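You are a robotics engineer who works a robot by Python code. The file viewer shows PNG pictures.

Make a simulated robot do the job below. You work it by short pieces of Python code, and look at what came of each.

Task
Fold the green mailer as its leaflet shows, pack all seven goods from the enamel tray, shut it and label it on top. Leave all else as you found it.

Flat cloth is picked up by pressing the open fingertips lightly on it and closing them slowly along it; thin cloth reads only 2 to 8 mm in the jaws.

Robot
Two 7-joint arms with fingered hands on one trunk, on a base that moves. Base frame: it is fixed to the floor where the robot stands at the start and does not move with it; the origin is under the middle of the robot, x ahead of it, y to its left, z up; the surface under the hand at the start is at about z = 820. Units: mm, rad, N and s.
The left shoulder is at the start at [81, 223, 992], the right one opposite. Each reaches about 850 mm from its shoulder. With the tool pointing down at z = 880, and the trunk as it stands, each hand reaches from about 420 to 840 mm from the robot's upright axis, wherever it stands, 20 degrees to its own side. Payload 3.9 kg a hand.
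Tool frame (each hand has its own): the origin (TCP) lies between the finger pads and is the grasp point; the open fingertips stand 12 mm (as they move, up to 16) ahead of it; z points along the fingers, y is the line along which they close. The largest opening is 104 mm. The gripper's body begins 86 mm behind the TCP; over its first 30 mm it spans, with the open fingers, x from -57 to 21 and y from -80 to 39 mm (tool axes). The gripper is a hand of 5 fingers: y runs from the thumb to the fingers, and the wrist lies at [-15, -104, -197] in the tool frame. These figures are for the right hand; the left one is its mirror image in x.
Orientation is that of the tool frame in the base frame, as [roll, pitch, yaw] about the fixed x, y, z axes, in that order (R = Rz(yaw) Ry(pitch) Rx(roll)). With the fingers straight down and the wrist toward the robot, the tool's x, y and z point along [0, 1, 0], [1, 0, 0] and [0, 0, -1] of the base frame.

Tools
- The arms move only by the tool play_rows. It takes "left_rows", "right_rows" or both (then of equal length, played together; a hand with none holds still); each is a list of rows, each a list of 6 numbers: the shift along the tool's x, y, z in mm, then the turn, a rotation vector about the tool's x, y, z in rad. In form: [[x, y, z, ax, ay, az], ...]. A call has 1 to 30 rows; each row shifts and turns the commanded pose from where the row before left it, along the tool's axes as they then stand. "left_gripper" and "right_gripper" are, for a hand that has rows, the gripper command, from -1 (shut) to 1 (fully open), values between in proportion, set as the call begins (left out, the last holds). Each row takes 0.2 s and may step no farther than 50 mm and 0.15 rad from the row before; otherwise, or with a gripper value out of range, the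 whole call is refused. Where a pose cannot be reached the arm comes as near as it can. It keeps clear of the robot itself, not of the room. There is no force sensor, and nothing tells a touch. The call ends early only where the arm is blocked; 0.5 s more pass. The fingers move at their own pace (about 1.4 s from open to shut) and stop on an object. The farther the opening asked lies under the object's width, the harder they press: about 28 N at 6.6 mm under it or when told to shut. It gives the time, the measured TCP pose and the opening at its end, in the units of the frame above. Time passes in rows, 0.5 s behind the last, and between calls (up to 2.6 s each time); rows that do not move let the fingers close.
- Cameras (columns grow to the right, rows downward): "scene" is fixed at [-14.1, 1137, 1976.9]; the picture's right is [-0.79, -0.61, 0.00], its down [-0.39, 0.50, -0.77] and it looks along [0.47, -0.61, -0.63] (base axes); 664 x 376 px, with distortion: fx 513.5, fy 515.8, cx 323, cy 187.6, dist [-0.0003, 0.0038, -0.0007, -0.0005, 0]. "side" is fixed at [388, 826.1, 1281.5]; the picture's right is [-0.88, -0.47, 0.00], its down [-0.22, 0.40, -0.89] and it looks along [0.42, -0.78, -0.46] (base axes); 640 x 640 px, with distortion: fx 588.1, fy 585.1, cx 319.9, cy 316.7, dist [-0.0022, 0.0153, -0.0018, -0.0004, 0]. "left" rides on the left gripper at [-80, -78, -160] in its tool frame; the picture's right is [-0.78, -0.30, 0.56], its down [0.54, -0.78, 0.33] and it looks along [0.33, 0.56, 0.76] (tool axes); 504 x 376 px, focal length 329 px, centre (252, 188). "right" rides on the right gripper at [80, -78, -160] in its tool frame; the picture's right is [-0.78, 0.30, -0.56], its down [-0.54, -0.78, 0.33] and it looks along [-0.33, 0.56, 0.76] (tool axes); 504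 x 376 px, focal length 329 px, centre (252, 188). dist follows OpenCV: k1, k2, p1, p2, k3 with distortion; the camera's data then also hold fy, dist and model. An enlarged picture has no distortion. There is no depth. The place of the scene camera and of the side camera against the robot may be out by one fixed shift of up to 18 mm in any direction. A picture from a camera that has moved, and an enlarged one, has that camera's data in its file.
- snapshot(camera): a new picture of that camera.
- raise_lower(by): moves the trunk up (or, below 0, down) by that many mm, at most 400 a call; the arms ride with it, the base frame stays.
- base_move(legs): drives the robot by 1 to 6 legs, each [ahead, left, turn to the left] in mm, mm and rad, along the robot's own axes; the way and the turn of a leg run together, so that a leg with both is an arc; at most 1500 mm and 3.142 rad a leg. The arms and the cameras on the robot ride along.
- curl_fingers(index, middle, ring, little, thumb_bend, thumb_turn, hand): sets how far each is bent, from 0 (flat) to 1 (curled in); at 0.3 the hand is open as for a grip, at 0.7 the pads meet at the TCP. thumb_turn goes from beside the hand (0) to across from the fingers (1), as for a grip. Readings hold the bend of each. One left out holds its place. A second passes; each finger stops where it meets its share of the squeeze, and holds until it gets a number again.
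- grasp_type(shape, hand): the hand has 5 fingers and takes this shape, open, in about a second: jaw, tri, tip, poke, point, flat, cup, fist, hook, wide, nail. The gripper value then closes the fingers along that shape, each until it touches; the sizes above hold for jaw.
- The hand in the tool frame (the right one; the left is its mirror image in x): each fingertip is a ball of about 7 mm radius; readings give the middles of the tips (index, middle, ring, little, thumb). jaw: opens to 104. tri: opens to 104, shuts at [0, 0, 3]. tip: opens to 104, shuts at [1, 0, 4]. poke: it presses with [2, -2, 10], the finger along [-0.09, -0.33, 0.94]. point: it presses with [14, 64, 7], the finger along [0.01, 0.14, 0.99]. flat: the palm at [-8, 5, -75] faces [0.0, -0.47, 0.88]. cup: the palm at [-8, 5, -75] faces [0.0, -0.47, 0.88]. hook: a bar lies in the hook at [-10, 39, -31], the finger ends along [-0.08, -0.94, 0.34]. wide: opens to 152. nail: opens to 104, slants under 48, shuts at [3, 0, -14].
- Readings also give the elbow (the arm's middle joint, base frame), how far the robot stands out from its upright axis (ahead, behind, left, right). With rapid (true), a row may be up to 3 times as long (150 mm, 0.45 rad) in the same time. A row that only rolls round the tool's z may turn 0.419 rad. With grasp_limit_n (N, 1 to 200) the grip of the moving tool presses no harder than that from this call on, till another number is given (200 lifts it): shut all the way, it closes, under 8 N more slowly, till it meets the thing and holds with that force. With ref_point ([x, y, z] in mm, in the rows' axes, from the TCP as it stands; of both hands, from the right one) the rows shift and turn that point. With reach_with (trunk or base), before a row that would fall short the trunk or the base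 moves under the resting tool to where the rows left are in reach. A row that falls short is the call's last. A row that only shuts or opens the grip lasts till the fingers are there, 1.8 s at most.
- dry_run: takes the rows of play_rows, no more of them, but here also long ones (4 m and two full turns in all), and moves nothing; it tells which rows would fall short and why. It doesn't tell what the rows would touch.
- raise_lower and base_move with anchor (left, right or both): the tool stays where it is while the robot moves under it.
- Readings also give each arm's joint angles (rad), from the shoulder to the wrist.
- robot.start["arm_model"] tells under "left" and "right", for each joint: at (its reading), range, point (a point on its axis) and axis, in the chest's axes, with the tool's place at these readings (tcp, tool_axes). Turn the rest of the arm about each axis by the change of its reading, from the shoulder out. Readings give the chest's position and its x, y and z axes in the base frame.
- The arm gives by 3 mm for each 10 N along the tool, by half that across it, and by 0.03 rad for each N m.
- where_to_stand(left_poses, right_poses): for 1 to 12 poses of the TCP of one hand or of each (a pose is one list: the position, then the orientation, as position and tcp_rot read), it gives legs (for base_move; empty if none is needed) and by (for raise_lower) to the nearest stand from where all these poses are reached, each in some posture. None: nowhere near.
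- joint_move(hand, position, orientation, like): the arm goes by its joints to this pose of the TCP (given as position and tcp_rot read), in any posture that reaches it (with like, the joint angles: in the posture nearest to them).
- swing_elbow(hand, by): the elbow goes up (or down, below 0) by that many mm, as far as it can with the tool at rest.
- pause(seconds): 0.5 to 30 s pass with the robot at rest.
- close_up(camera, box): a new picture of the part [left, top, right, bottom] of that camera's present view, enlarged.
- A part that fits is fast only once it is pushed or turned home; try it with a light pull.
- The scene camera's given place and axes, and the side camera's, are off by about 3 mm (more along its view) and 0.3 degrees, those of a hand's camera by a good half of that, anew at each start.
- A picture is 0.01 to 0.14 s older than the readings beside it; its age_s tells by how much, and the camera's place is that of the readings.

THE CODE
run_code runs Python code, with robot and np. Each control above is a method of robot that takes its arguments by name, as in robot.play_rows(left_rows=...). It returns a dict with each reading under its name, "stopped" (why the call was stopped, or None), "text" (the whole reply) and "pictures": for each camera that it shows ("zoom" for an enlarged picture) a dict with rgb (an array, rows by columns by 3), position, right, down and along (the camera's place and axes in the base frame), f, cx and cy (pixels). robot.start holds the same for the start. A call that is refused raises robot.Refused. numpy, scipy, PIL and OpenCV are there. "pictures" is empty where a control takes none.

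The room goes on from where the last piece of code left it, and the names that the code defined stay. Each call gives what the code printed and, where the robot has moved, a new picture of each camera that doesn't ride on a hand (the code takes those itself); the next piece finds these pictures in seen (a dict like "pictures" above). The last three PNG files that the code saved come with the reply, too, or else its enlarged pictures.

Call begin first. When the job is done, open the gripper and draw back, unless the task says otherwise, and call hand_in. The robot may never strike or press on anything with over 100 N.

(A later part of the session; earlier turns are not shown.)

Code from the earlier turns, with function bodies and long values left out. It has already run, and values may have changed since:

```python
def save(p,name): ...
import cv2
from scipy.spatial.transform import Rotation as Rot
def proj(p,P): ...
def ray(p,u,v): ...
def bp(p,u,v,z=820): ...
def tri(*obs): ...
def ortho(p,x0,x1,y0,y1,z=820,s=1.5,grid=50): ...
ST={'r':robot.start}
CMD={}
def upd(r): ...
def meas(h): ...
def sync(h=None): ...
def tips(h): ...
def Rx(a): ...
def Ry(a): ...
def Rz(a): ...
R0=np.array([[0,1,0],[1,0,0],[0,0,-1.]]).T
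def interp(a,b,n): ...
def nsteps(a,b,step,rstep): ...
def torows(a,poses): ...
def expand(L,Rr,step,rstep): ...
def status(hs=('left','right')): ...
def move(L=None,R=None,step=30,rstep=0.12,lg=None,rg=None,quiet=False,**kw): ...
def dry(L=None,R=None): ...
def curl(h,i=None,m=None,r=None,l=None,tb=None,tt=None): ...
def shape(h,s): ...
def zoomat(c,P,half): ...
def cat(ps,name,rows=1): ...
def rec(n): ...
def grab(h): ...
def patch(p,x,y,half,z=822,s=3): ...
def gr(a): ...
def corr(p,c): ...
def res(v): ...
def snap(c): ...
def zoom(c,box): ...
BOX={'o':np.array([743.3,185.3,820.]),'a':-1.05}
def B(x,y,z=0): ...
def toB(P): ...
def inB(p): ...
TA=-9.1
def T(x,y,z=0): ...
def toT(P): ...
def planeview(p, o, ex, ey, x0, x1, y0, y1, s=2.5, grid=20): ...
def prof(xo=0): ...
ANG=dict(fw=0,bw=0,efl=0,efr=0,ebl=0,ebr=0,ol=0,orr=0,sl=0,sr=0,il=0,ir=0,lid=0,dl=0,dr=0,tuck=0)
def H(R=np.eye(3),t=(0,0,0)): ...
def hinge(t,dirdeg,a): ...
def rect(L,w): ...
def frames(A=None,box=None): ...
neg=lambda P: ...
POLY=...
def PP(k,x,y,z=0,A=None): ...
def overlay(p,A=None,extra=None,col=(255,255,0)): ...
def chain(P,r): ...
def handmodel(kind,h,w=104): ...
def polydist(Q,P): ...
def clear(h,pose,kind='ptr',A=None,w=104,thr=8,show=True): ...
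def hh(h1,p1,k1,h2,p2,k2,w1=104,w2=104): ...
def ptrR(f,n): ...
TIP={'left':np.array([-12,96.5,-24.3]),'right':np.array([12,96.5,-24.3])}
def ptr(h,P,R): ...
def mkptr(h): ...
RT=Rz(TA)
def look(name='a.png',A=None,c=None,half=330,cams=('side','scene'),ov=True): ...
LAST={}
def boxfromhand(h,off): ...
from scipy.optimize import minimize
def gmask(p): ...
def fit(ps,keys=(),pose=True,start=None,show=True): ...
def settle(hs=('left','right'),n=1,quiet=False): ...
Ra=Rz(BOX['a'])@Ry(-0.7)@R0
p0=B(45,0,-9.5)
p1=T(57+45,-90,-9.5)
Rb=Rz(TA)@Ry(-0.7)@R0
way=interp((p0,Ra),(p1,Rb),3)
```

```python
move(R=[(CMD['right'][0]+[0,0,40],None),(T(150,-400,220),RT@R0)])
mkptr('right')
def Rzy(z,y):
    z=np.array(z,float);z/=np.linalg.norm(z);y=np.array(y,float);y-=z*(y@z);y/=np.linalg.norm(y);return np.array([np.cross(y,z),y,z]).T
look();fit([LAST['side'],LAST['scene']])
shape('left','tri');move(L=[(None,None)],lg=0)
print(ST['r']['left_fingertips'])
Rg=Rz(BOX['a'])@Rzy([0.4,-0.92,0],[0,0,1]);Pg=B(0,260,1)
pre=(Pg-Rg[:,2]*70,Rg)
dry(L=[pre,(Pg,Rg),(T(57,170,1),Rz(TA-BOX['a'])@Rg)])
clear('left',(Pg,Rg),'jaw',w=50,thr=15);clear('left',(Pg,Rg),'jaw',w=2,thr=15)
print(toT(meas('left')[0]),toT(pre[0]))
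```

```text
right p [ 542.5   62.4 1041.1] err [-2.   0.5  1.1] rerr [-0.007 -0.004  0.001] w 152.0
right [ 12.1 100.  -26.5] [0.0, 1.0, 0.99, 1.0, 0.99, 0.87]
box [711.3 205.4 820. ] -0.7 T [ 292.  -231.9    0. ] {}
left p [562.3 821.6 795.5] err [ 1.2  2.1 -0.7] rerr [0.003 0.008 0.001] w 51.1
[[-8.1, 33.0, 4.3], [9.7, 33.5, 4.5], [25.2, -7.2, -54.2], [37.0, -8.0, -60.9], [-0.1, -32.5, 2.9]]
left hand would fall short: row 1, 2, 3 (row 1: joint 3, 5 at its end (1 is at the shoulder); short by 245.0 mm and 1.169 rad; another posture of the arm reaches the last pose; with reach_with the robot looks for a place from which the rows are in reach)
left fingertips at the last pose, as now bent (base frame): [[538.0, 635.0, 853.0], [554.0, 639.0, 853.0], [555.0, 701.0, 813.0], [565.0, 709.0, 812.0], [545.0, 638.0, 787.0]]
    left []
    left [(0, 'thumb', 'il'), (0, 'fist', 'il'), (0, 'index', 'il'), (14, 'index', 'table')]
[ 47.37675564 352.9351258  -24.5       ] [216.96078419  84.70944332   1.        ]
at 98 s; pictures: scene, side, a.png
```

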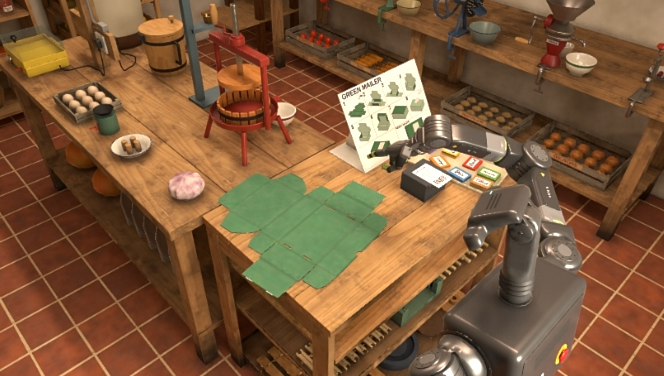

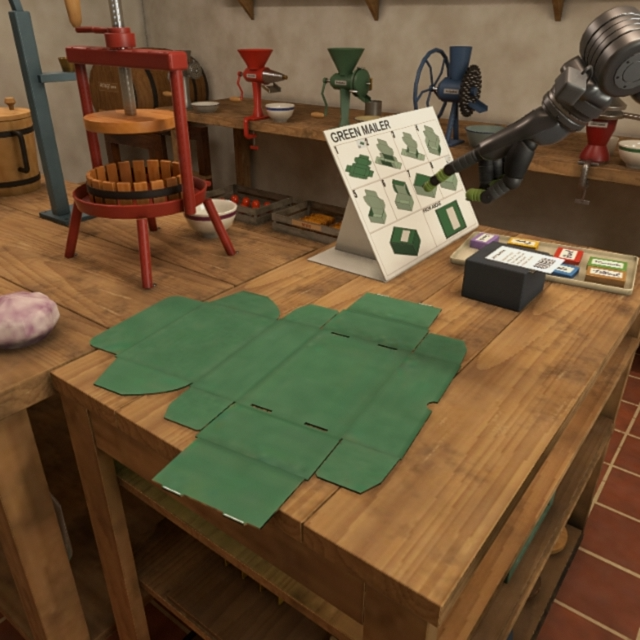

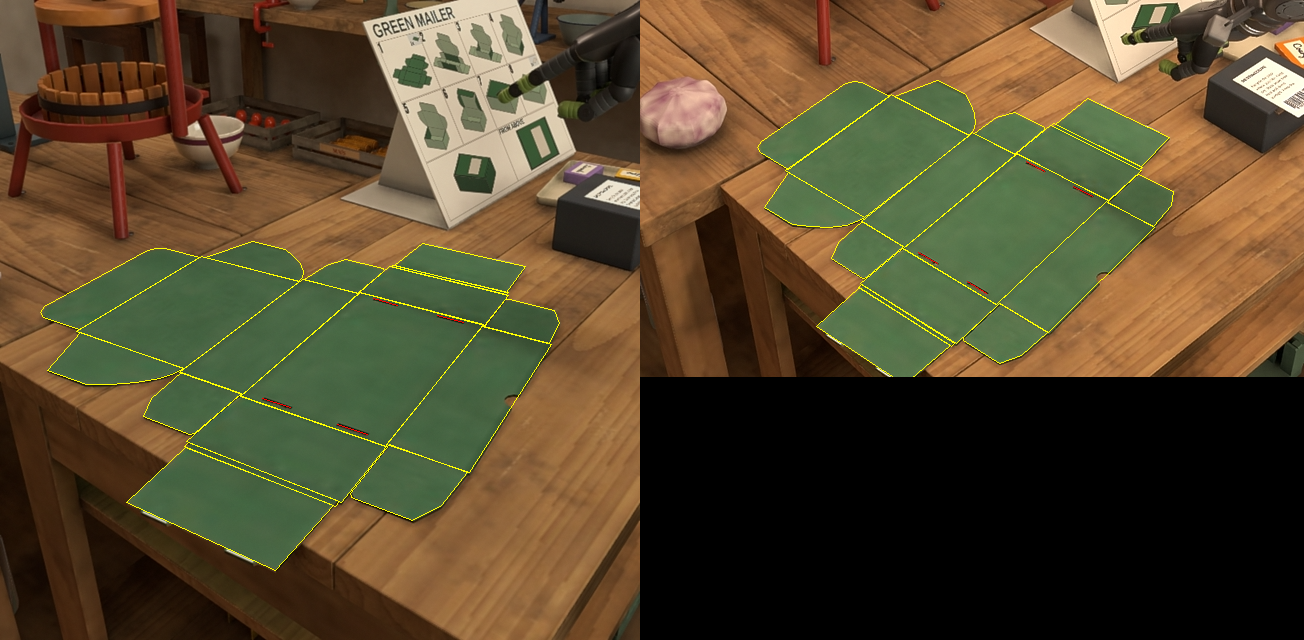

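```python
AM=robot.start['arm_model']
def rod(a,t):
    K=np.array([[0,-a[2],a[1]],[a[2],0,-a[0]],[-a[1],a[0],0]]);return np.eye(3)+np.sin(t)*K+(1-np.cos(t))*K@K
AX={h:np.array(AM[h]['axis'])/np.linalg.norm(AM[h]['axis'],axis=1)[:,None] for h in AM}
PT={h:np.array(AM[h]['point']) for h in AM};RG={h:np.array(AM[h]['range']) for h in AM}
def chest(): return np.array(ST['r']['chest position']),np.array(ST['r']['chest axes']).T
def fk(h,q,ch=None):
    t,R=ch or chest();t=t.copy();ps=[];axs=[]
    for i in range(7):
        ps.append(t+R@PT[h][i]);axs.append(R@AX[h][i]);Ri=rod(AX[h][i],q[i]-AM[h]['at'][i])
        t=t+R@(PT[h][i]-Ri@PT[h][i]);R=R@Ri
    return t+R@np.array(AM[h]['tcp']),R@np.array(AM[h]['tool_axes']).T,np.array(ps),np.array(axs)
def ik(h,pose,q0,ch=None,it=60,center=0.15):
    q=np.array(q0,float);lo,hi=RG[h].T;mid=(lo+hi)/2;hw=(hi-lo)/2
    for k in range(it):
        p,R,ps,ax=fk(h,q,ch);e=np.r_[(pose[0]-p)/300,Rot.from_matrix(pose[1]@R.T).as_rotvec()]
        J=np.vstack([np.cross(ax,p-ps).T/300,ax.T]);Ji=J.T@np.linalg.inv(J@J.T+1e-3*np.eye(6))
        g=-((q-mid)/hw)**5*(center if k<it-8 else 0)
        d=Ji@e+(np.eye(7)-Ji@J)@g;d*=min(1,0.4/(abs(d).max()+1e-9));q=np.clip(q+d,lo,hi)
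    return q,np.linalg.norm(e)*300
def margin(h,q): return float(np.minimum(q-RG[h][:,0],RG[h][:,1]-q).min())
def postures(h,poses,n=24,ch=None,show=True):
    rng=np.random.default_rng(0);out=[]
    dense=[poses[0]]
    for b in poses[1:]: dense+=interp(dense[-1],b,nsteps(dense[-1],b,60,.3))
    for s in range(n):
        q,e=ik(h,poses[0],qnow(h) if s==0 else rng.uniform(*RG[h].T),ch,it=100,center=.6)
        if e>3 or any(abs(q-o[1]).max()<.5 for o in out): continue
        m=margin(h,q);q1=q;worst=e;ez=fk(h,q,ch)[2][3]
        for b in dense[1:]:
            q1,e=ik(h,b,q1,ch,it=25,center=.6);m=min(m,margin(h,q1));worst=max(worst,e)
        out.append((m-worst/50,q,q1,worst,ez,s==0))
    out.sort(key=lambda o:-o[0])
    if show:
        for o in out[:5]: print(h,'*' if o[5] else ' ','m %.2f err %.0f'%(o[0],o[3]),o[1].round(2),'->',o[2].round(2),'elbowT',toT(o[4]).round())
    return out
def qnow(h): return np.array(ST['r'][h+'_joint angles'])
def jmove(h,pose,like=None):
    a=dict(hand=h,position=[float(v) for v in pose[0]],orientation=[float(v) for v in Rot.from_matrix(pose[1]).as_euler('xyz')])
    if like is not None:a['like']=[float(v) for v in like]
    r=upd(robot.joint_move(**a));CMD[h]=(np.array(pose[0],float),pose[1])
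    if r['stopped']:print('STOPPED',r['stopped']);sync(h)
    status((h,));print(qnow(h))
for h in('left','right'): print(fk(h,qnow(h))[0]-meas(h)[0],fk(h,qnow(h))[2][3],ST['r'][h+'_elbow'],qnow(h))
for zz in([0.4,-0.92,0],[0.7,-0.7,0]):
  for yy in(1,-1):
    Rg=Rz(BOX['a'])@Rzy(zz,[0,0,yy]);print(zz,yy)
    postures('left',[(Pg-Rg[:,2]*70,Rg),(Pg,Rg),(T(57,170,1),Rz(TA-BOX['a'])@Rg)])
```

```text
[-1.80749275  0.2934184   1.70878654] [ 147.02804473  910.77623773 1099.05338251] [146.8, 909.0, 1098.2] [ 0.993  1.789 -1.335  1.817  1.937 -0.131 -0.365]
[-1.59043585 -0.29627783  1.23744584] [ 232.26057001 -125.77088779 1116.61007654] [235.4, -129.8, 1116.2] [ 1.946  0.871 -1.293  1.789 -1.847  1.574 -2.271]
[0.4, -0.92, 0] 1
left   m 0.23 err 0 [ 1.12  0.61 -1.67  0.54 -2.22 -1.65 -2.36] -> [ 0.83  1.06 -1.41  1.02 -2.48 -1.78 -2.37] elbowT [-113.  220.   79.]
left   m 0.23 err 0 [ 0.9   0.54 -0.79  0.54  0.16  1.54  0.97] -> [ 0.38  0.84 -0.39  1.02  0.08  1.65  1.11] elbowT [-137.  206.   39.]
left   m 0.15 err 0 [ 0.86  0.2   0.63  0.54  1.93 -1.73 -1.86] -> [ 0.44  0.33  0.6   1.02  2.3  -1.86 -1.51] elbowT [-122.  128.   11.]
[0.4, -0.92, 0] -1
left   m 0.82 err 0 [ 1.1   1.04 -1.08  1.43 -1.1   0.82 -1.02] -> [ 0.6   1.52 -0.83  1.7  -0.64  0.88 -1.54] elbowT [-190.  324.  143.]
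left * m 0.71 err 0 [ 0.77  0.85 -0.48  1.43  1.67 -1.1   2.21] -> [ 0.04  1.09  0.15  1.7   1.95 -1.26  1.93] elbowT [-197.  290.   70.]
left   m 0.08 err 0 [ 1.84 -0.15  2.19  1.43  2.06  1.63 -2.38] -> [ 2.03  0.22  2.32  1.7   1.53  1.65 -2.92] elbowT [-18.  16. 266.]
[0.7, -0.7, 0] 1
left   m 0.73 err 0 [ 0.43  0.51 -0.29  1.21  0.03  0.99  0.69] -> [ 0.03  0.81 -0.12  1.36  0.17  1.28  0.83] elbowT [-246.  206.  -32.]
left * m 0.70 err 0 [ 0.58  0.73 -0.77  1.21  0.56  1.07  0.39] -> [ 0.06  0.91 -0.28  1.36  0.33  1.31  0.71] elbowT [-223.  258.   16.]
left   m 0.32 err 0 [ 0.52 -0.05  0.62  1.21  2.02 -1.32 -1.88] -> [ 0.29  0.12  0.8   1.36  2.2  -1.59 -1.58] elbowT [-211.   45.  -59.]
left   m 0.14 err 0 [ 0.69  0.79 -1.01  1.21 -2.38 -1.14 -2.86] -> [ 0.34  1.14 -0.87  1.37 -2.43 -1.45 -2.68] elbowT [-208.  272.   39.]
[0.7, -0.7, 0] -1
left   m 0.52 err 0 [ 0.8   1.07 -0.83  1.83 -1.94  0.64 -0.05] -> [ 0.64  1.68 -1.03  1.99 -0.58  0.35 -1.36] elbowT [-228.  331.  114.]
left * m 0.43 err 0 [ 0.5   0.14  0.28  1.83  0.73 -1.54  2.44] -> [-0.12  0.8   0.44  1.99  1.52 -1.2   2.37] elbowT [-215.  101.  -57.]
left   m 0.04 err 0 [-1.    2.2   0.52  1.83  2.37  0.11  2.49] -> [-0.35  1.11  0.38  1.99  1.74 -0.84  2.34] elbowT [-151.  309.  307.]
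left   m 0.02 err 0 [ 2.    1.04 -2.4   1.83  0.55 -0.09 -2.07] -> [ 0.86  1.67 -1.23  1.99 -0.65  0.36 -1.29] elbowT [-168.  326.  276.]
left   m -0.03 err 1 [ 1.96 -0.35  2.33  1.83  2.32  1.43 -2.37] -> [ 1.96  0.05  2.25  1.99  1.93  1.73 -2.85] elbowT [-36. -49. 301.]
at 98 s; pictures: none, as the robot has not moved
```

```python
Rg=Rz(BOX['a'])@Rzy([0.4,-0.92,0],[0,0,-1])
far=(T(120,280,20),Rg)
q,e=ik('left',far,[1.1,1.04,-1.08,1.43,-1.1,0.82,-1.02],center=.6);print(q.round(2),e)
def jpath(h,q):
    for t in np.linspace(0,1,7):
        p,R,ps,_=fk(h,qnow(h)*(1-t)+q*t);print(toT(p).round(),'wrist',toT(ps[5]).round(),'elbow',toT(ps[3]).round())
jpath('left',q)
jmove('left',far,q)
dry(L=[(Pg-Rg[:,2]*70,Rg),(Pg,Rg),(T(57,170,1),Rz(TA-BOX['a'])@Rg)])
move(L=[(Pg-Rg[:,2]*60,Rg)]);settle('left')
cat([overlay(snap('left')),overlay(zoomat('side',Pg,120))],'a.png')
```

```text
[ 0.82  1.39 -0.86  1.26 -0.7   1.13 -1.51] 2.6334050768685307e-13
[ 46. 353. -23.] wrist [-111.  383.  135.] elbow [-377.  375.  279.]
[107. 398.  23.] wrist [-86. 393. 137.] elbow [-359.  378.  266.]
[154. 401.  82.] wrist [-63. 403. 138.] elbow [-342.  379.  253.]
[177. 368. 124.] wrist [-42. 412. 138.] elbow [-326.  379.  238.]
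[176. 321. 128.] wrist [-24. 421. 136.] elbow [-311.  377.  223.]
[155. 284.  89.] wrist [ -9. 430. 132.] elbow [-297.  374.  207.]
[120. 280.  20.] wrist [  3. 440. 124.] elbow [-284.  370.  190.]
left p [621.3 738.4 839.4] err [-1.2  0.3 -0.6] rerr [ 0.001  0.    -0.002] w 50.9
[ 0.799  1.391 -0.84   1.264 -0.7    1.134 -1.517]
every row is in reach
left fingertips at the last pose, as now bent (base frame): [[552.0, 638.0, 788.0], [535.0, 633.0, 788.0], [505.0, 687.0, 828.0], [492.0, 689.0, 829.0], [544.0, 637.0, 855.0]]
left p [692.2 519.2 821.4] err [ 1.  -1.5  0.4] rerr [ 0.     0.    -0.003] w 50.9
left p [689.9 519.9 819.7] err [-1.3 -0.8 -1.3] rerr [-0.     0.004  0.009] w 50.9
at 105 s; pictures: scene, side, a.png
```

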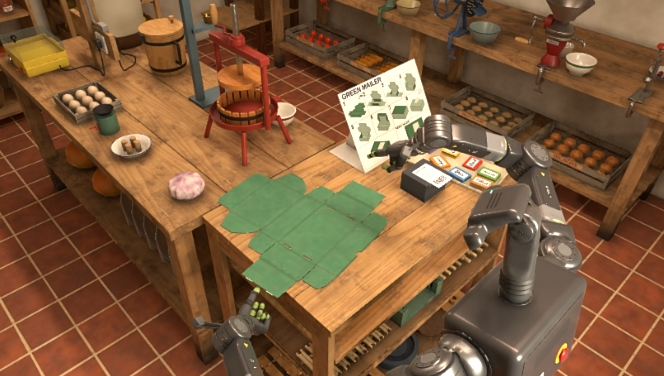

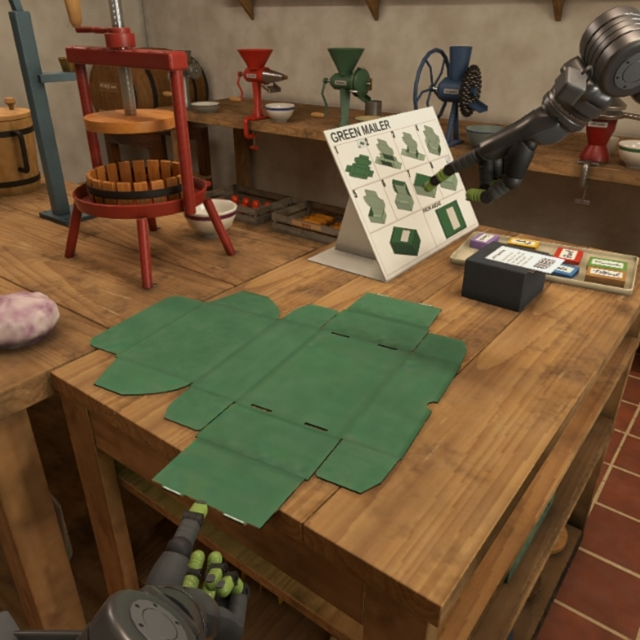

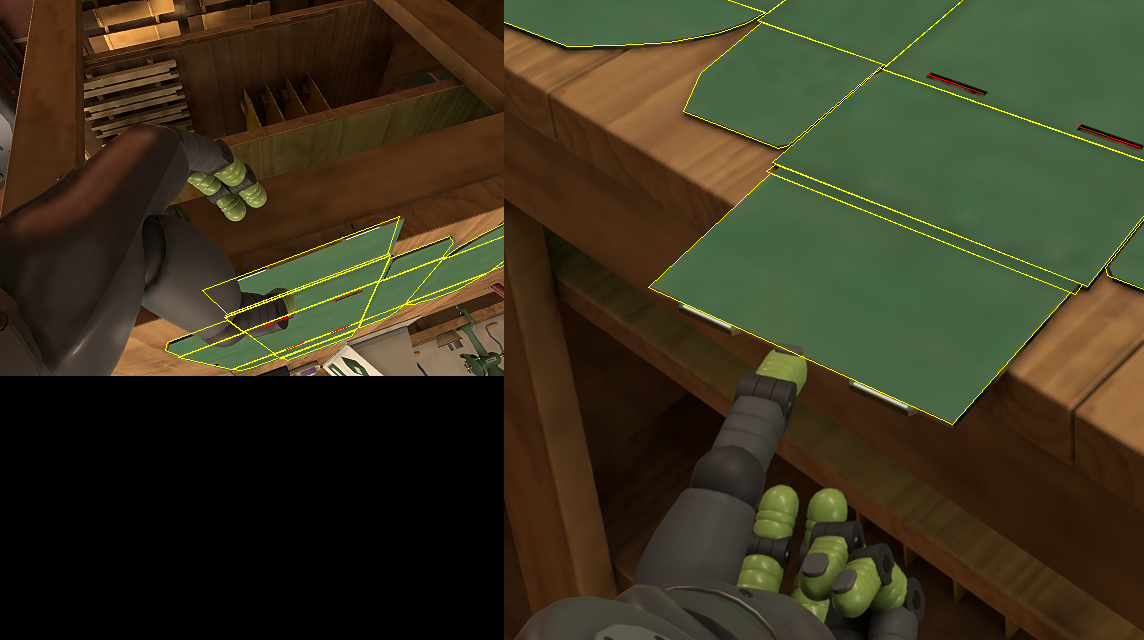

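```python
Rg=Rz(BOX['a'])@Rzy([0.2,-0.98,0],[0,0,-1]);Pg=B(0,262,1)
end=(T(57,172,1.5),Rz(TA-BOX['a'])@Rg)
d=dry(L=[(Pg-Rg[:,2]*50,Rg),(Pg,Rg),end])
move(L=[(Pg-Rg[:,2]*50,Rg),(Pg,Rg)],step=15);settle('left')
move(L=[(None,None)],lg=-1,grasp_limit_n=20)
print(tips('left').round(1))
way=interp((Pg,Rg),end,3)
move(L=[way[0]],step=10)
BOX['a']+=(TA-BOX['a'])/3;o=meas('left')[0]-Rz(BOX['a'])@[0,262,0];o[2]=820;BOX['o']=o;print(BOX)
look();fit([LAST['side'],LAST['scene']])
```

```text
every row is in reach
left fingertips at the last pose, as now bent (base frame): [[550.0, 639.0, 788.0], [533.0, 638.0, 788.0], [515.0, 696.0, 828.0], [502.0, 702.0, 829.0], [542.0, 639.0, 855.0]]
left p [713.4 467.7 821.3] err [-1.1  0.3  0.3] rerr [0.001 0.006 0.006] w 50.9
left p [714.7 468.7 820.4] err [ 0.2  1.3 -0.6] rerr [-0.001 -0.004 -0.002] w 50.9
left p [714.7 468.7 820.4] err [ 0.2  1.3 -0.6] rerr [-0.001 -0.005 -0.002] w 0.0
[[724.5 465.9 817.3]
 [706.1 464.  817. ]
 [679.8 519.9 826.8]
 [667.8 523.6 827.1]
 [716.6 466.6 829.7]]
left p [657.3 527.2 817.8] err [-0.1  1.8 -3.4] rerr [ 0.001 -0.003  0.001] w 0.0
{'o': array([641.31937574, 265.68782122, 820.        ]), 'a': np.float64(-3.496912279092707)}
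box [668.4 264.8 820. ] 2.3 T [ 240.2 -180.1    0. ] {}
at 112 s; pictures: scene, side, a.png
```

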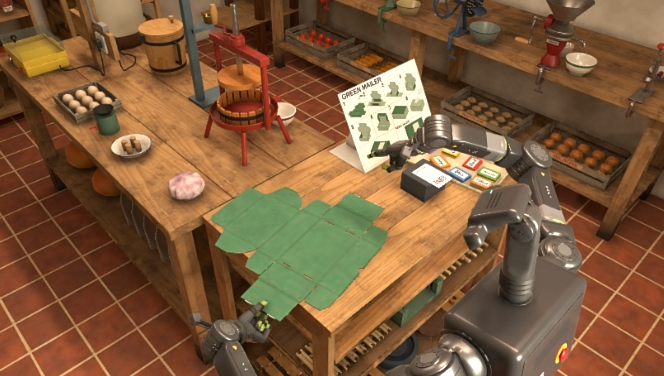

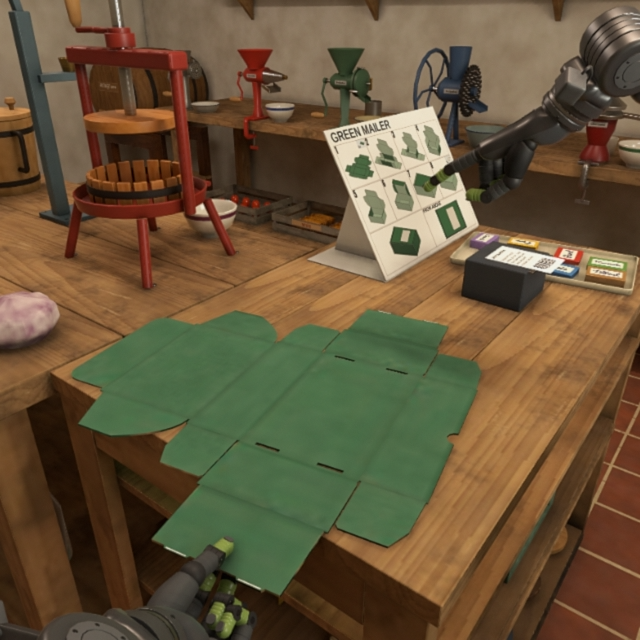

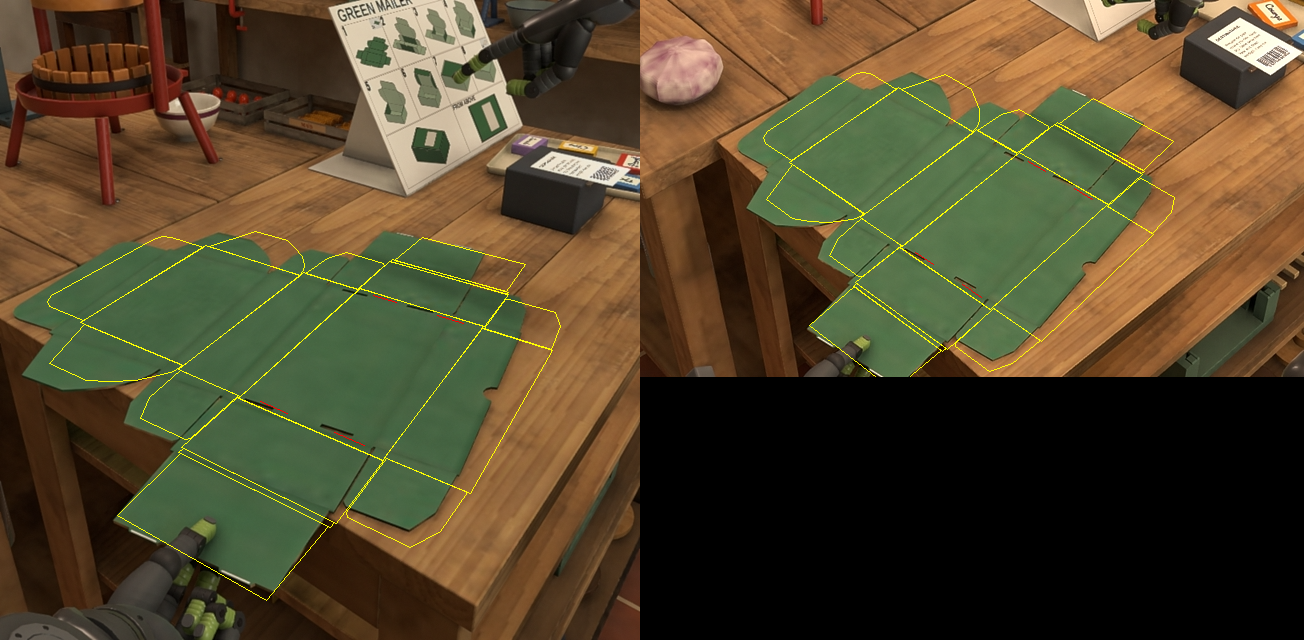

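```python
Rr=RT@ptrR([0.4,0.15,-0.9],[1,0,0])
st=B(74+16,-235,8)
endB=T(57+74+4,-90-235,8)
postures('right',[ptr('right',st+[0,0,60],Rr),ptr('right',st,Rr),ptr('right',endB,Rr)]);print(qnow('right'))
dry(R=[ptr('right',st+[0,0,100],Rr),ptr('right',st,Rr),ptr('right',endB,Rr)])
clear('right',ptr('right',st,Rr),thr=30)
```

```text
right   m 0.04 err 2 [ 1.79  0.14 -0.79  0.12  0.96 -1.59 -0.03] -> [ 1.69  0.9  -1.5   1.95  1.54 -1.41  1.05] elbowT [ -22. -428.  278.]
right   m -2.21 err 110 [ 1.8   0.03  1.18  0.15 -1.01 -1.6  -0.15] -> [ 2.54 -0.4   2.57  1.97 -1.87 -0.9  -0.97] elbowT [ -21. -426.  276.]
[ 1.943  0.873 -1.293  1.794 -1.847  1.573 -2.267]
right hand would fall short: row 1, 2 (row 1: joint 7 at its end (1 is at the shoulder); short by 7.0 mm and 0.017 rad; another posture of the arm reaches the last pose; with reach_with the robot looks for a place from which the rows are in reach)
right fingertips at the last pose, as now bent (base frame): [[537.0, 137.0, 827.0], [458.0, 114.0, 901.0], [455.0, 99.0, 903.0], [456.0, 85.0, 906.0], [482.0, 146.0, 861.0]]
    right [(1, 'index', 'table'), (7, 'index', 'ir'), (26, 'index', 'sr')]
at 112 s; pictures: scene, side
```

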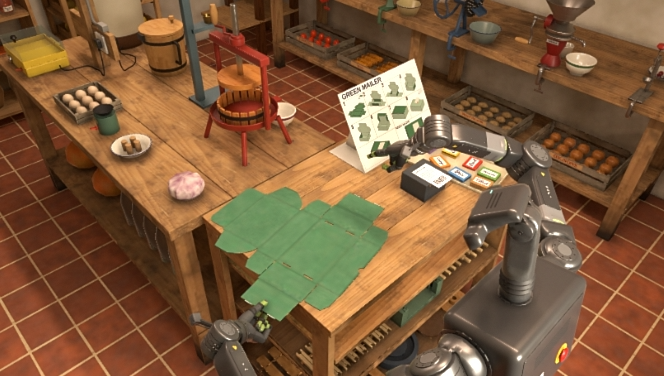

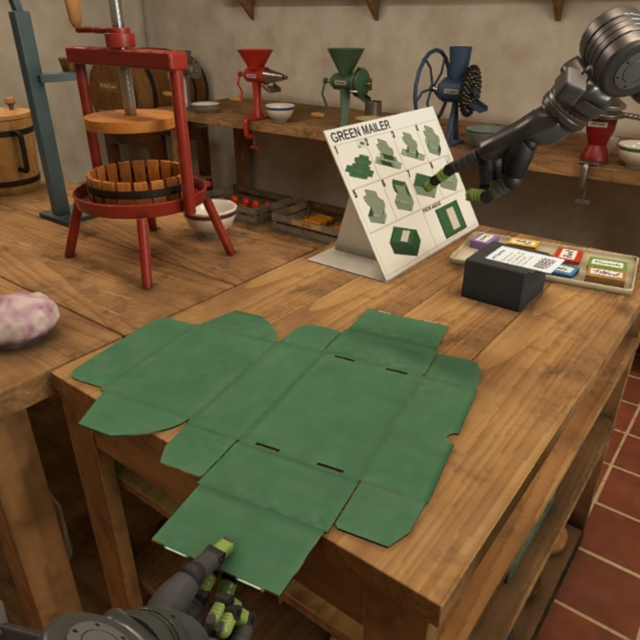

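```python
Rr=RT@ptrR([0.65,0.15,-0.72],[1,0,1])
o=postures('right',[ptr('right',st+[0,0,60],Rr),ptr('right',st,Rr),ptr('right',endB,Rr)],n=40);print(qnow('right'))
dry(R=[ptr('right',st+[0,0,100],Rr),ptr('right',st,Rr),ptr('right',endB,Rr)])
clear('right',ptr('right',st,Rr),thr=30)
print(toT(st),toT(meas('right')[0]))
```

```text
right   m 0.31 err 0 [ 1.59  0.59 -1.2   1.07  1.28 -1.31  0.34] -> [ 1.47  1.01 -1.39  2.21  1.08 -1.32  1.13] elbowT [ -67. -565.  213.]
right   m 0.27 err 0 [ 1.31 -0.12  0.45  1.07 -0.23 -1.74 -0.36] -> [ 1.46  1.01 -1.39  2.21  1.08 -1.32  1.13] elbowT [ -40. -368.  128.]
right * m 0.23 err 0 [ 1.76  0.62 -1.55  1.07 -1.63  1.16 -2.77] -> [ 1.62  1.02 -1.57  2.21 -2.04  1.24 -1.97] elbowT [ -69. -572.  253.]
[ 1.943  0.873 -1.293  1.794 -1.847  1.573 -2.267]
every row is in reach
right fingertips at the last pose, as now bent (base frame): [[537.0, 137.0, 826.0], [440.0, 114.0, 873.0], [437.0, 99.0, 876.0], [438.0, 85.0, 880.0], [474.0, 144.0, 840.0]]
    right [(-1, 'index', 'table'), (6, 'index', 'ir'), (12, 'thumb', 'ir'), (14, 'thumb', 'table'), (15, 'fist', 'ir'), (17, 'fist', 'table'), (23, 'thumb', 'sr'), (27, 'index', 'sr'), (28, 'thumb', 'orr')]
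[ 374.77060548 -392.75226443    8.        ] [ 147.97479942 -400.94293701  220.6       ]
at 112 s; pictures: scene, side
```

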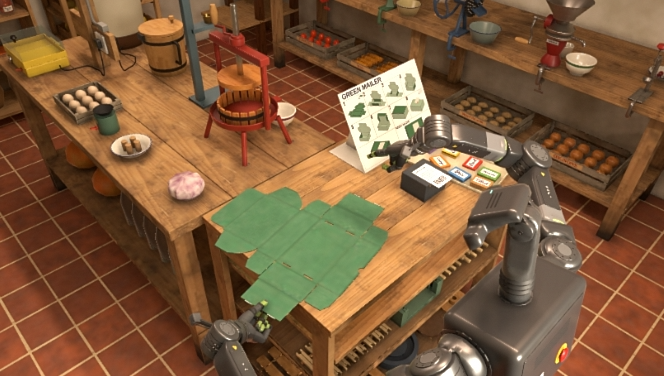

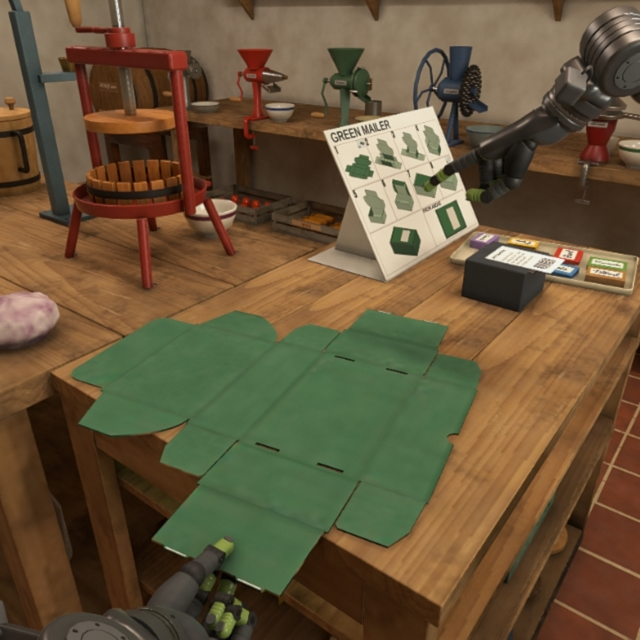

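```python
def tipat(h): return tips(h)[0]
move(R=[ptr('right',st+[0,0,100],Rr),ptr('right',st+[0,0,15],Rr)]);settle('right')
TIP['right']=np.array(ST['r']['right_fingertips'][0]);print(TIP['right'])
move(R=[ptr('right',st+[0,0,-3],Rr)],step=8);print(toB(tipat('right')).round(1))
piv=meas('left')[0].copy();piv[2]=820
st1=B(74+4,-235,5)
way=[ptr('right',piv+Rz(a)@(st1-piv),Rr) for a in np.linspace(0,TA-BOX['a'],5)]
move(R=way,step=10);print(toT(tipat('right')).round(1),ST['r']['right_bend'])
BOX['o']=piv+Rz(TA-BOX['a'])@(BOX['o']-piv);BOX['a']=TA
look();fit([LAST['side'],LAST['scene']])
```

```text
right p [664.4  23.8 831.5] err [ 0.4 -3.6 -2.7] rerr [-0.005 -0.005 -0.003] w 50.8
right p [664.1  27.2 834.3] err [ 0.1 -0.2  0.1] rerr [ 0.006  0.004 -0.003] w 50.8
[ 11.4  95.9 -25.8]
right p [668.4  28.3 817.8] err [0.2 0.4 1.6] rerr [ 0.006 -0.    -0.003] w 51.1
[  91.5 -233.5    4.8]
right p [555.6  20.2 816.8] err [-1.4  2.5  0.6] rerr [ 0.006 -0.    -0.003] w 55.0
[ 271.3 -415.4    8.3] [0.0, 1.0, 0.99, 1.0, 0.99, 0.87]
box [643.9 265.3 820. ] -3.1 T [ 215.9 -183.4    0. ] {}
at 119 s; pictures: scene, side, a.png
```

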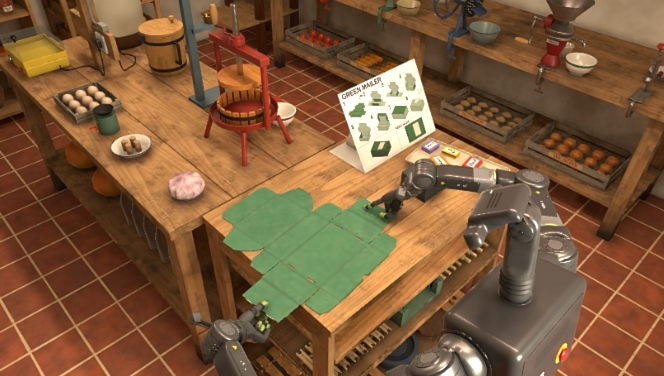

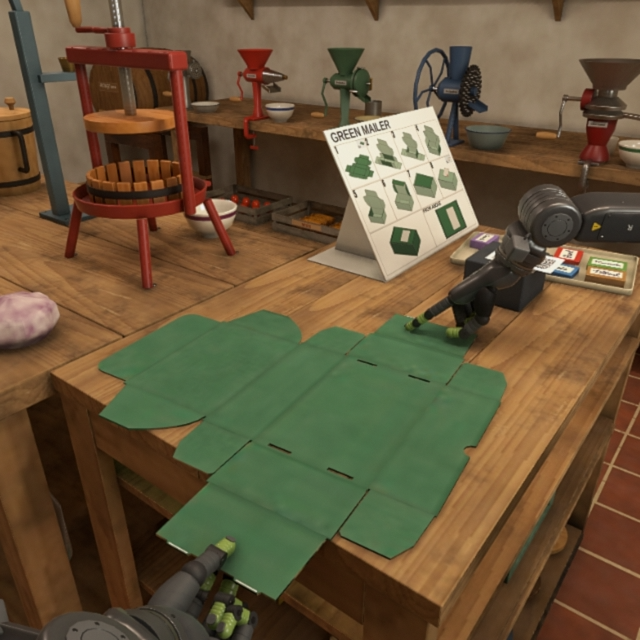

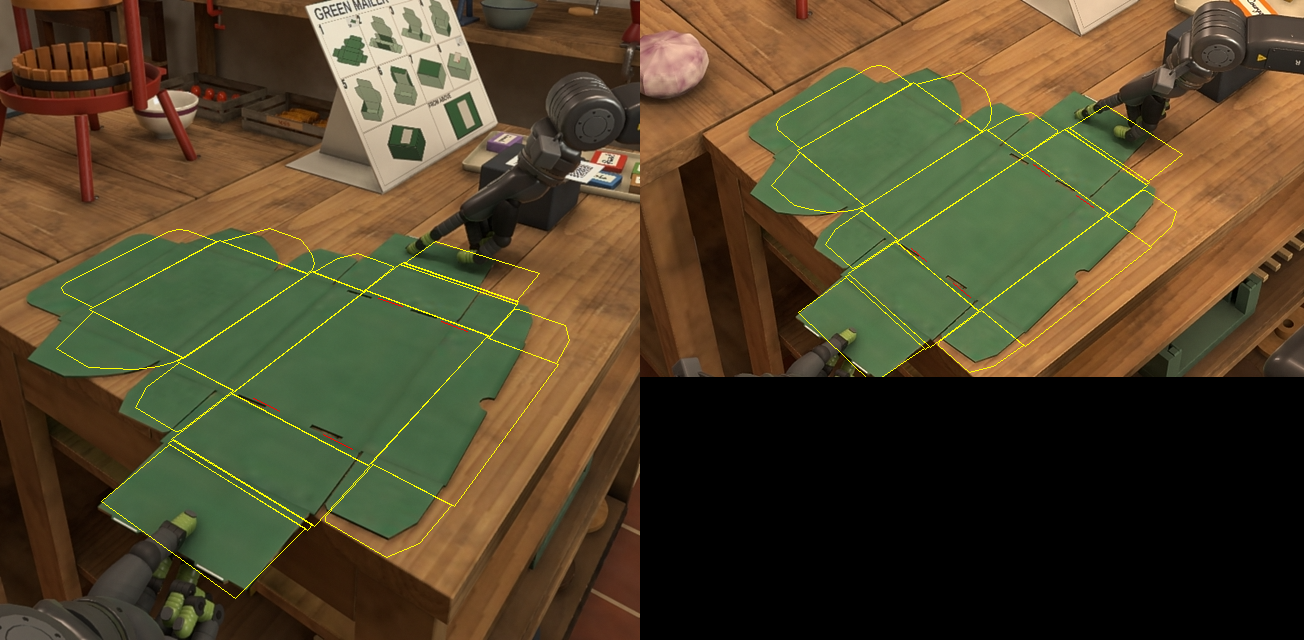

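```python
move(R=[(CMD['right'][0]+[0,0,60],None)])
print(toB(meas('left')[0]),toT(meas('left')[0]))
sync('left')
a0=CMD['left'];Rn=Rz(-10)@a0[1]
tgt=(T(120,125,1),Rn)
dry(L=[tgt])
move(L=[(None,None)],lg=-1,grasp_limit_n=200)
move(L=[tgt],step=20)
def follow(h,off):
    o=meas(h)[0]-Rz(BOX['a'])@[off[0],off[1],0];o[2]=820;BOX['o']=o
follow('left',(0,262));look();fit([LAST['side'],LAST['scene']]);print(toB(meas('left')[0]))
```

```text
right p [554.3  20.6 877.3] err [-2.7  2.9  1.1] rerr [ 0.006  0.001 -0.003] w 51.6
[  0.27106864 262.1750325   -1.5       ] [188.64729051  77.30911836  -1.5       ]
every row is in reach
left fingertips at the last pose, as now bent (base frame): [[607.0, 580.0, 820.0], [588.0, 582.0, 820.0], [575.0, 651.0, 826.0], [563.0, 656.0, 827.0], [598.0, 582.0, 832.0]]
left p [658.3 527.  818.7] err [ 0.1 -0.1  0.2] rerr [0. 0. 0.] w 0.0
left p [596.3 584.  823.1] err [-1.7 -1.   2.1] rerr [ 0.002 -0.002  0.009] w 0.0
box [570.7 325.8 820. ] -6.1 T [ 134.1 -135.3    0. ] {}
[ -2.20775368 259.41622569   3.1       ]
at 122 s; pictures: scene, side, a.png
```

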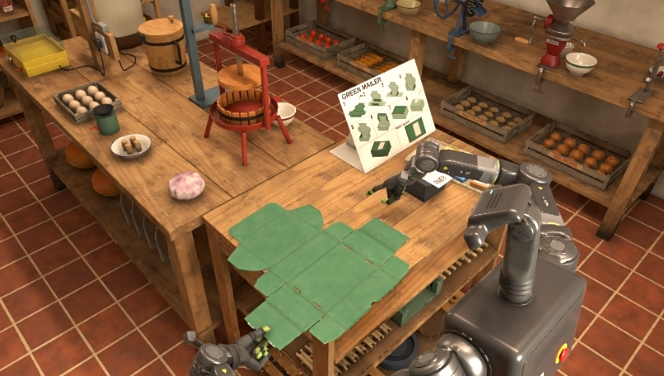

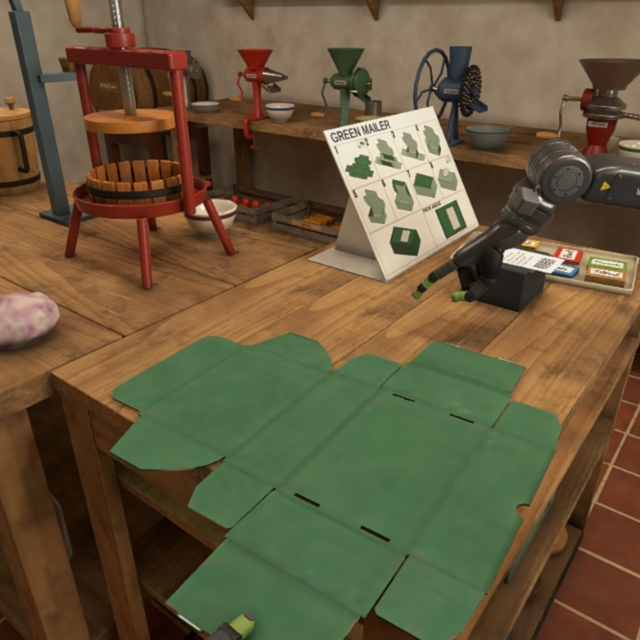

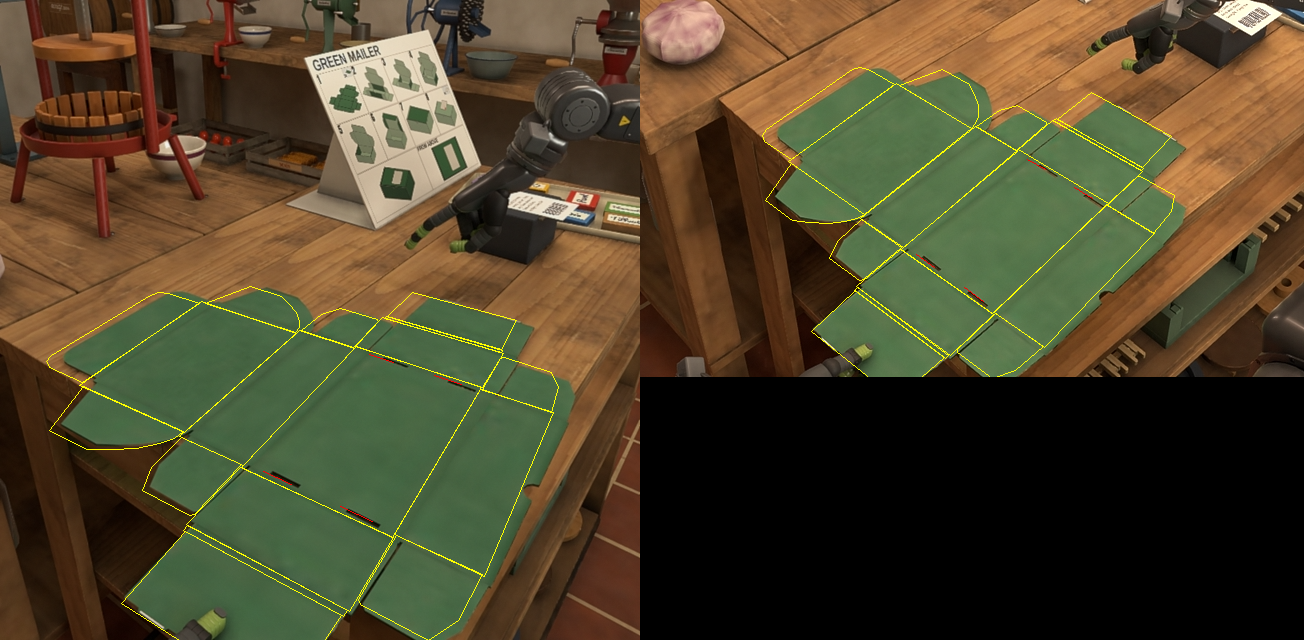

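```python
tgt=(T(66,160,0),Rz(-11)@CMD['left'][1])
d=dry(L=[tgt])
if 'every row' in d['text']:
    move(L=[tgt],step=20)
BOX['a']=-10;follow('left',(-2,259));look();fit([LAST['side'],LAST['scene']]);print(toB(meas('left')[0]))
```

```text
every row is in reach
left fingertips at the last pose, as now bent (base frame): [[556.0, 622.0, 819.0], [541.0, 627.0, 818.0], [540.0, 697.0, 824.0], [530.0, 705.0, 825.0], [550.0, 626.0, 830.0]]
left p [548.7 627.3 821.1] err [-1.5 -0.8  1.1] rerr [-0.002 -0.003 -0.007] w 0.0
box [477.6 375.2 820. ] -16.2 T [  34.4 -101.3    0. ] {}
[ -1.88908802 261.93641958   1.1       ]
at 124 s; pictures: scene, side, a.png
```

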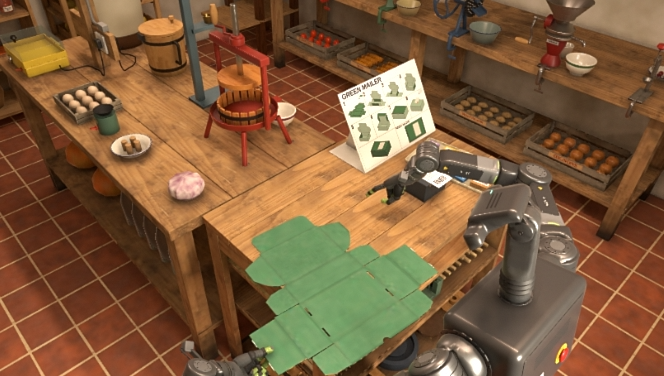

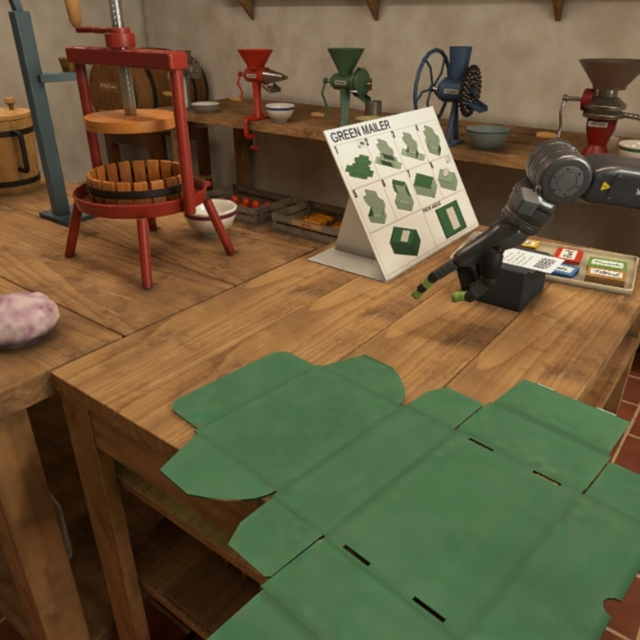

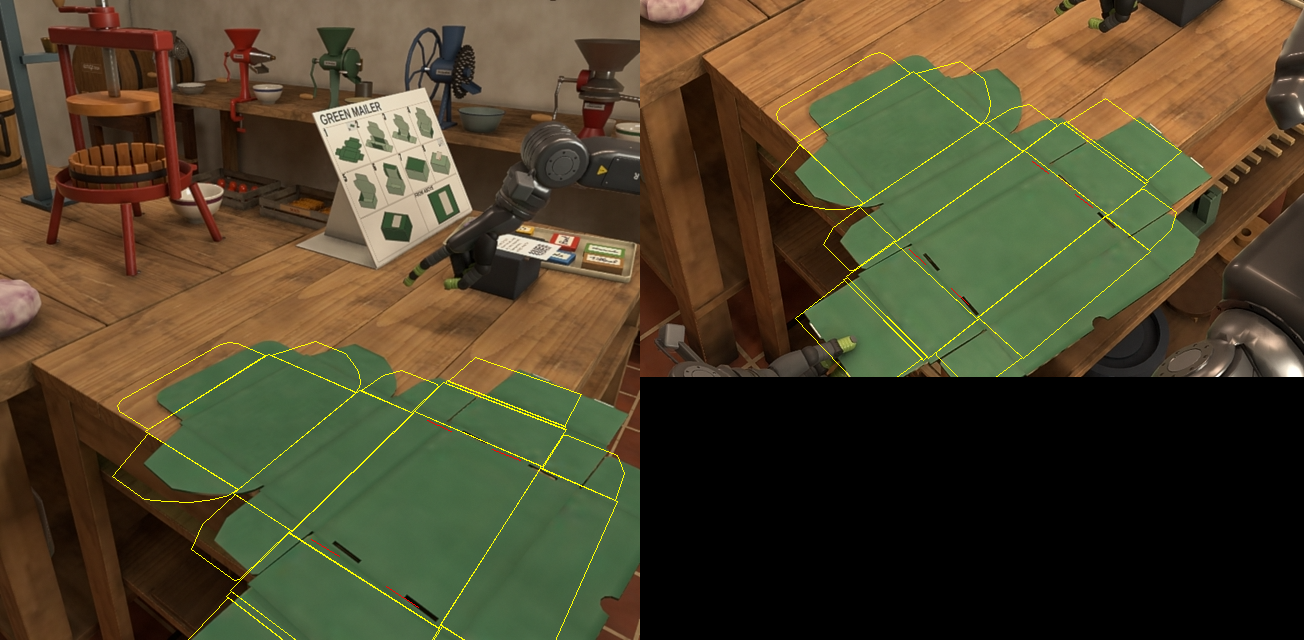

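```python
tgt=(T(70,168,0),Rz(7)@CMD['left'][1])
move(L=[tgt],step=10,rstep=0.04)
BOX['a']=-10;follow('left',(-2,261));look();fit([LAST['side'],LAST['scene']]);print(toB(meas('left')[0]))
```

```text
left p [554.8 634.3 820.3] err [-0.6 -1.1  0.3] rerr [-0.003 -0.002 -0.003] w 0.0
box [481.9 382.8 820. ] -16.6 T [ 37.4 -93.1   0. ] {}
[ -1.99132546 261.86334354   0.3       ]
at 125 s; pictures: scene, side, a.png
```

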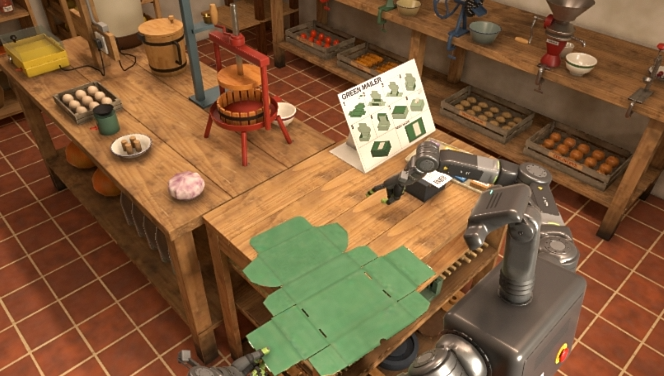

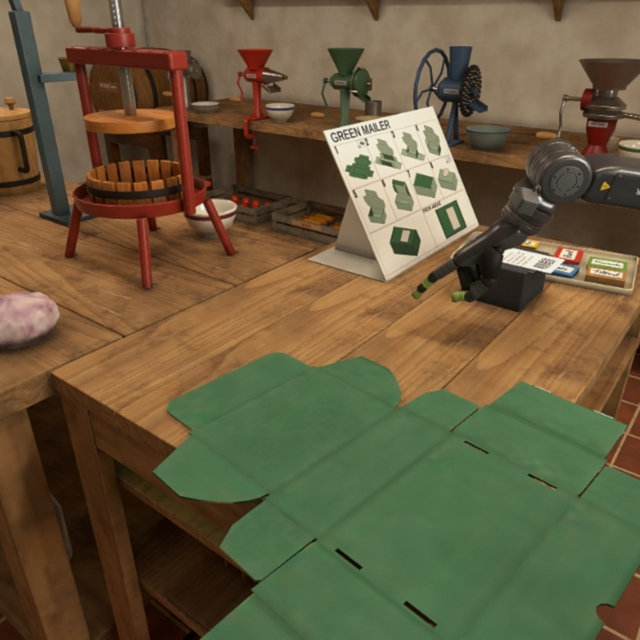

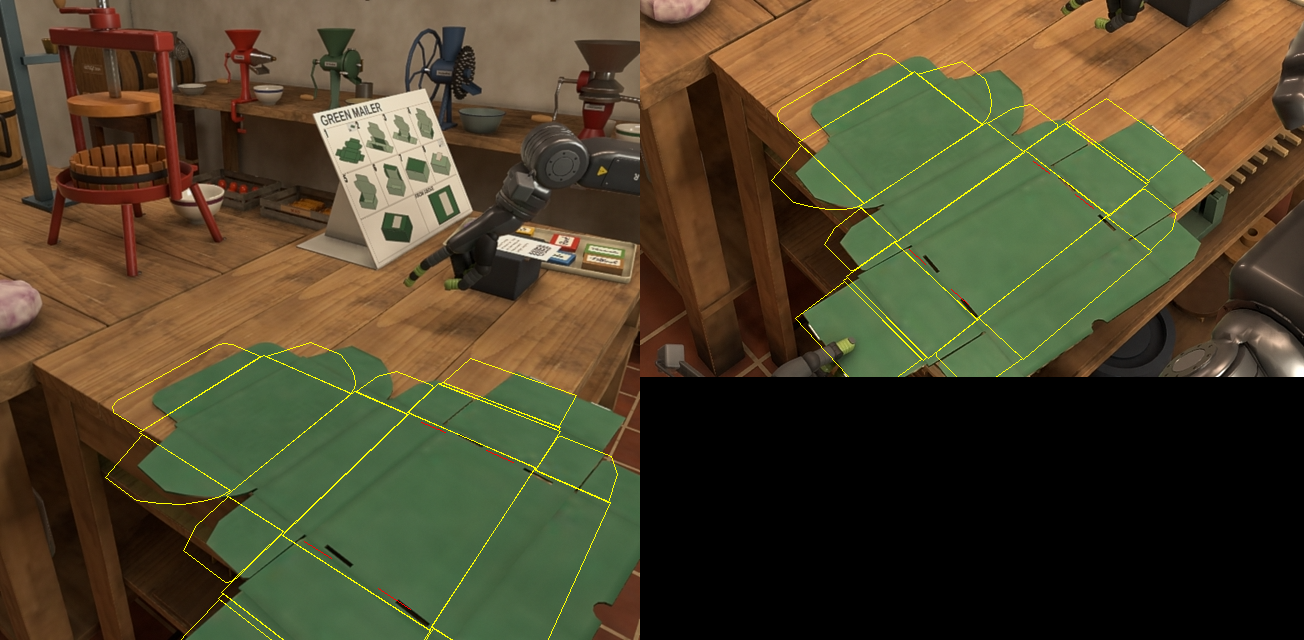

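```python
tgt=(T(73,168,0),Rz(7)@CMD['left'][1])
move(L=[tgt],step=10,rstep=0.04)
BOX['a']=-13;follow('left',(-2,261));look(ov=False);fit([LAST['side'],LAST['scene']]);print(toB(meas('left')[0]))
```

```text
left p [556.2 634.7 821.3] err [-2.2 -0.2  1.3] rerr [-0.002 -0.001  0.001] w 0.0
box [507.  377.5 820. ] -11.3 T [ 63.  -94.3   0. ] {}
[ -2.25142149 261.84962042   1.3       ]
at 126 s; pictures: scene, side, a.png
```

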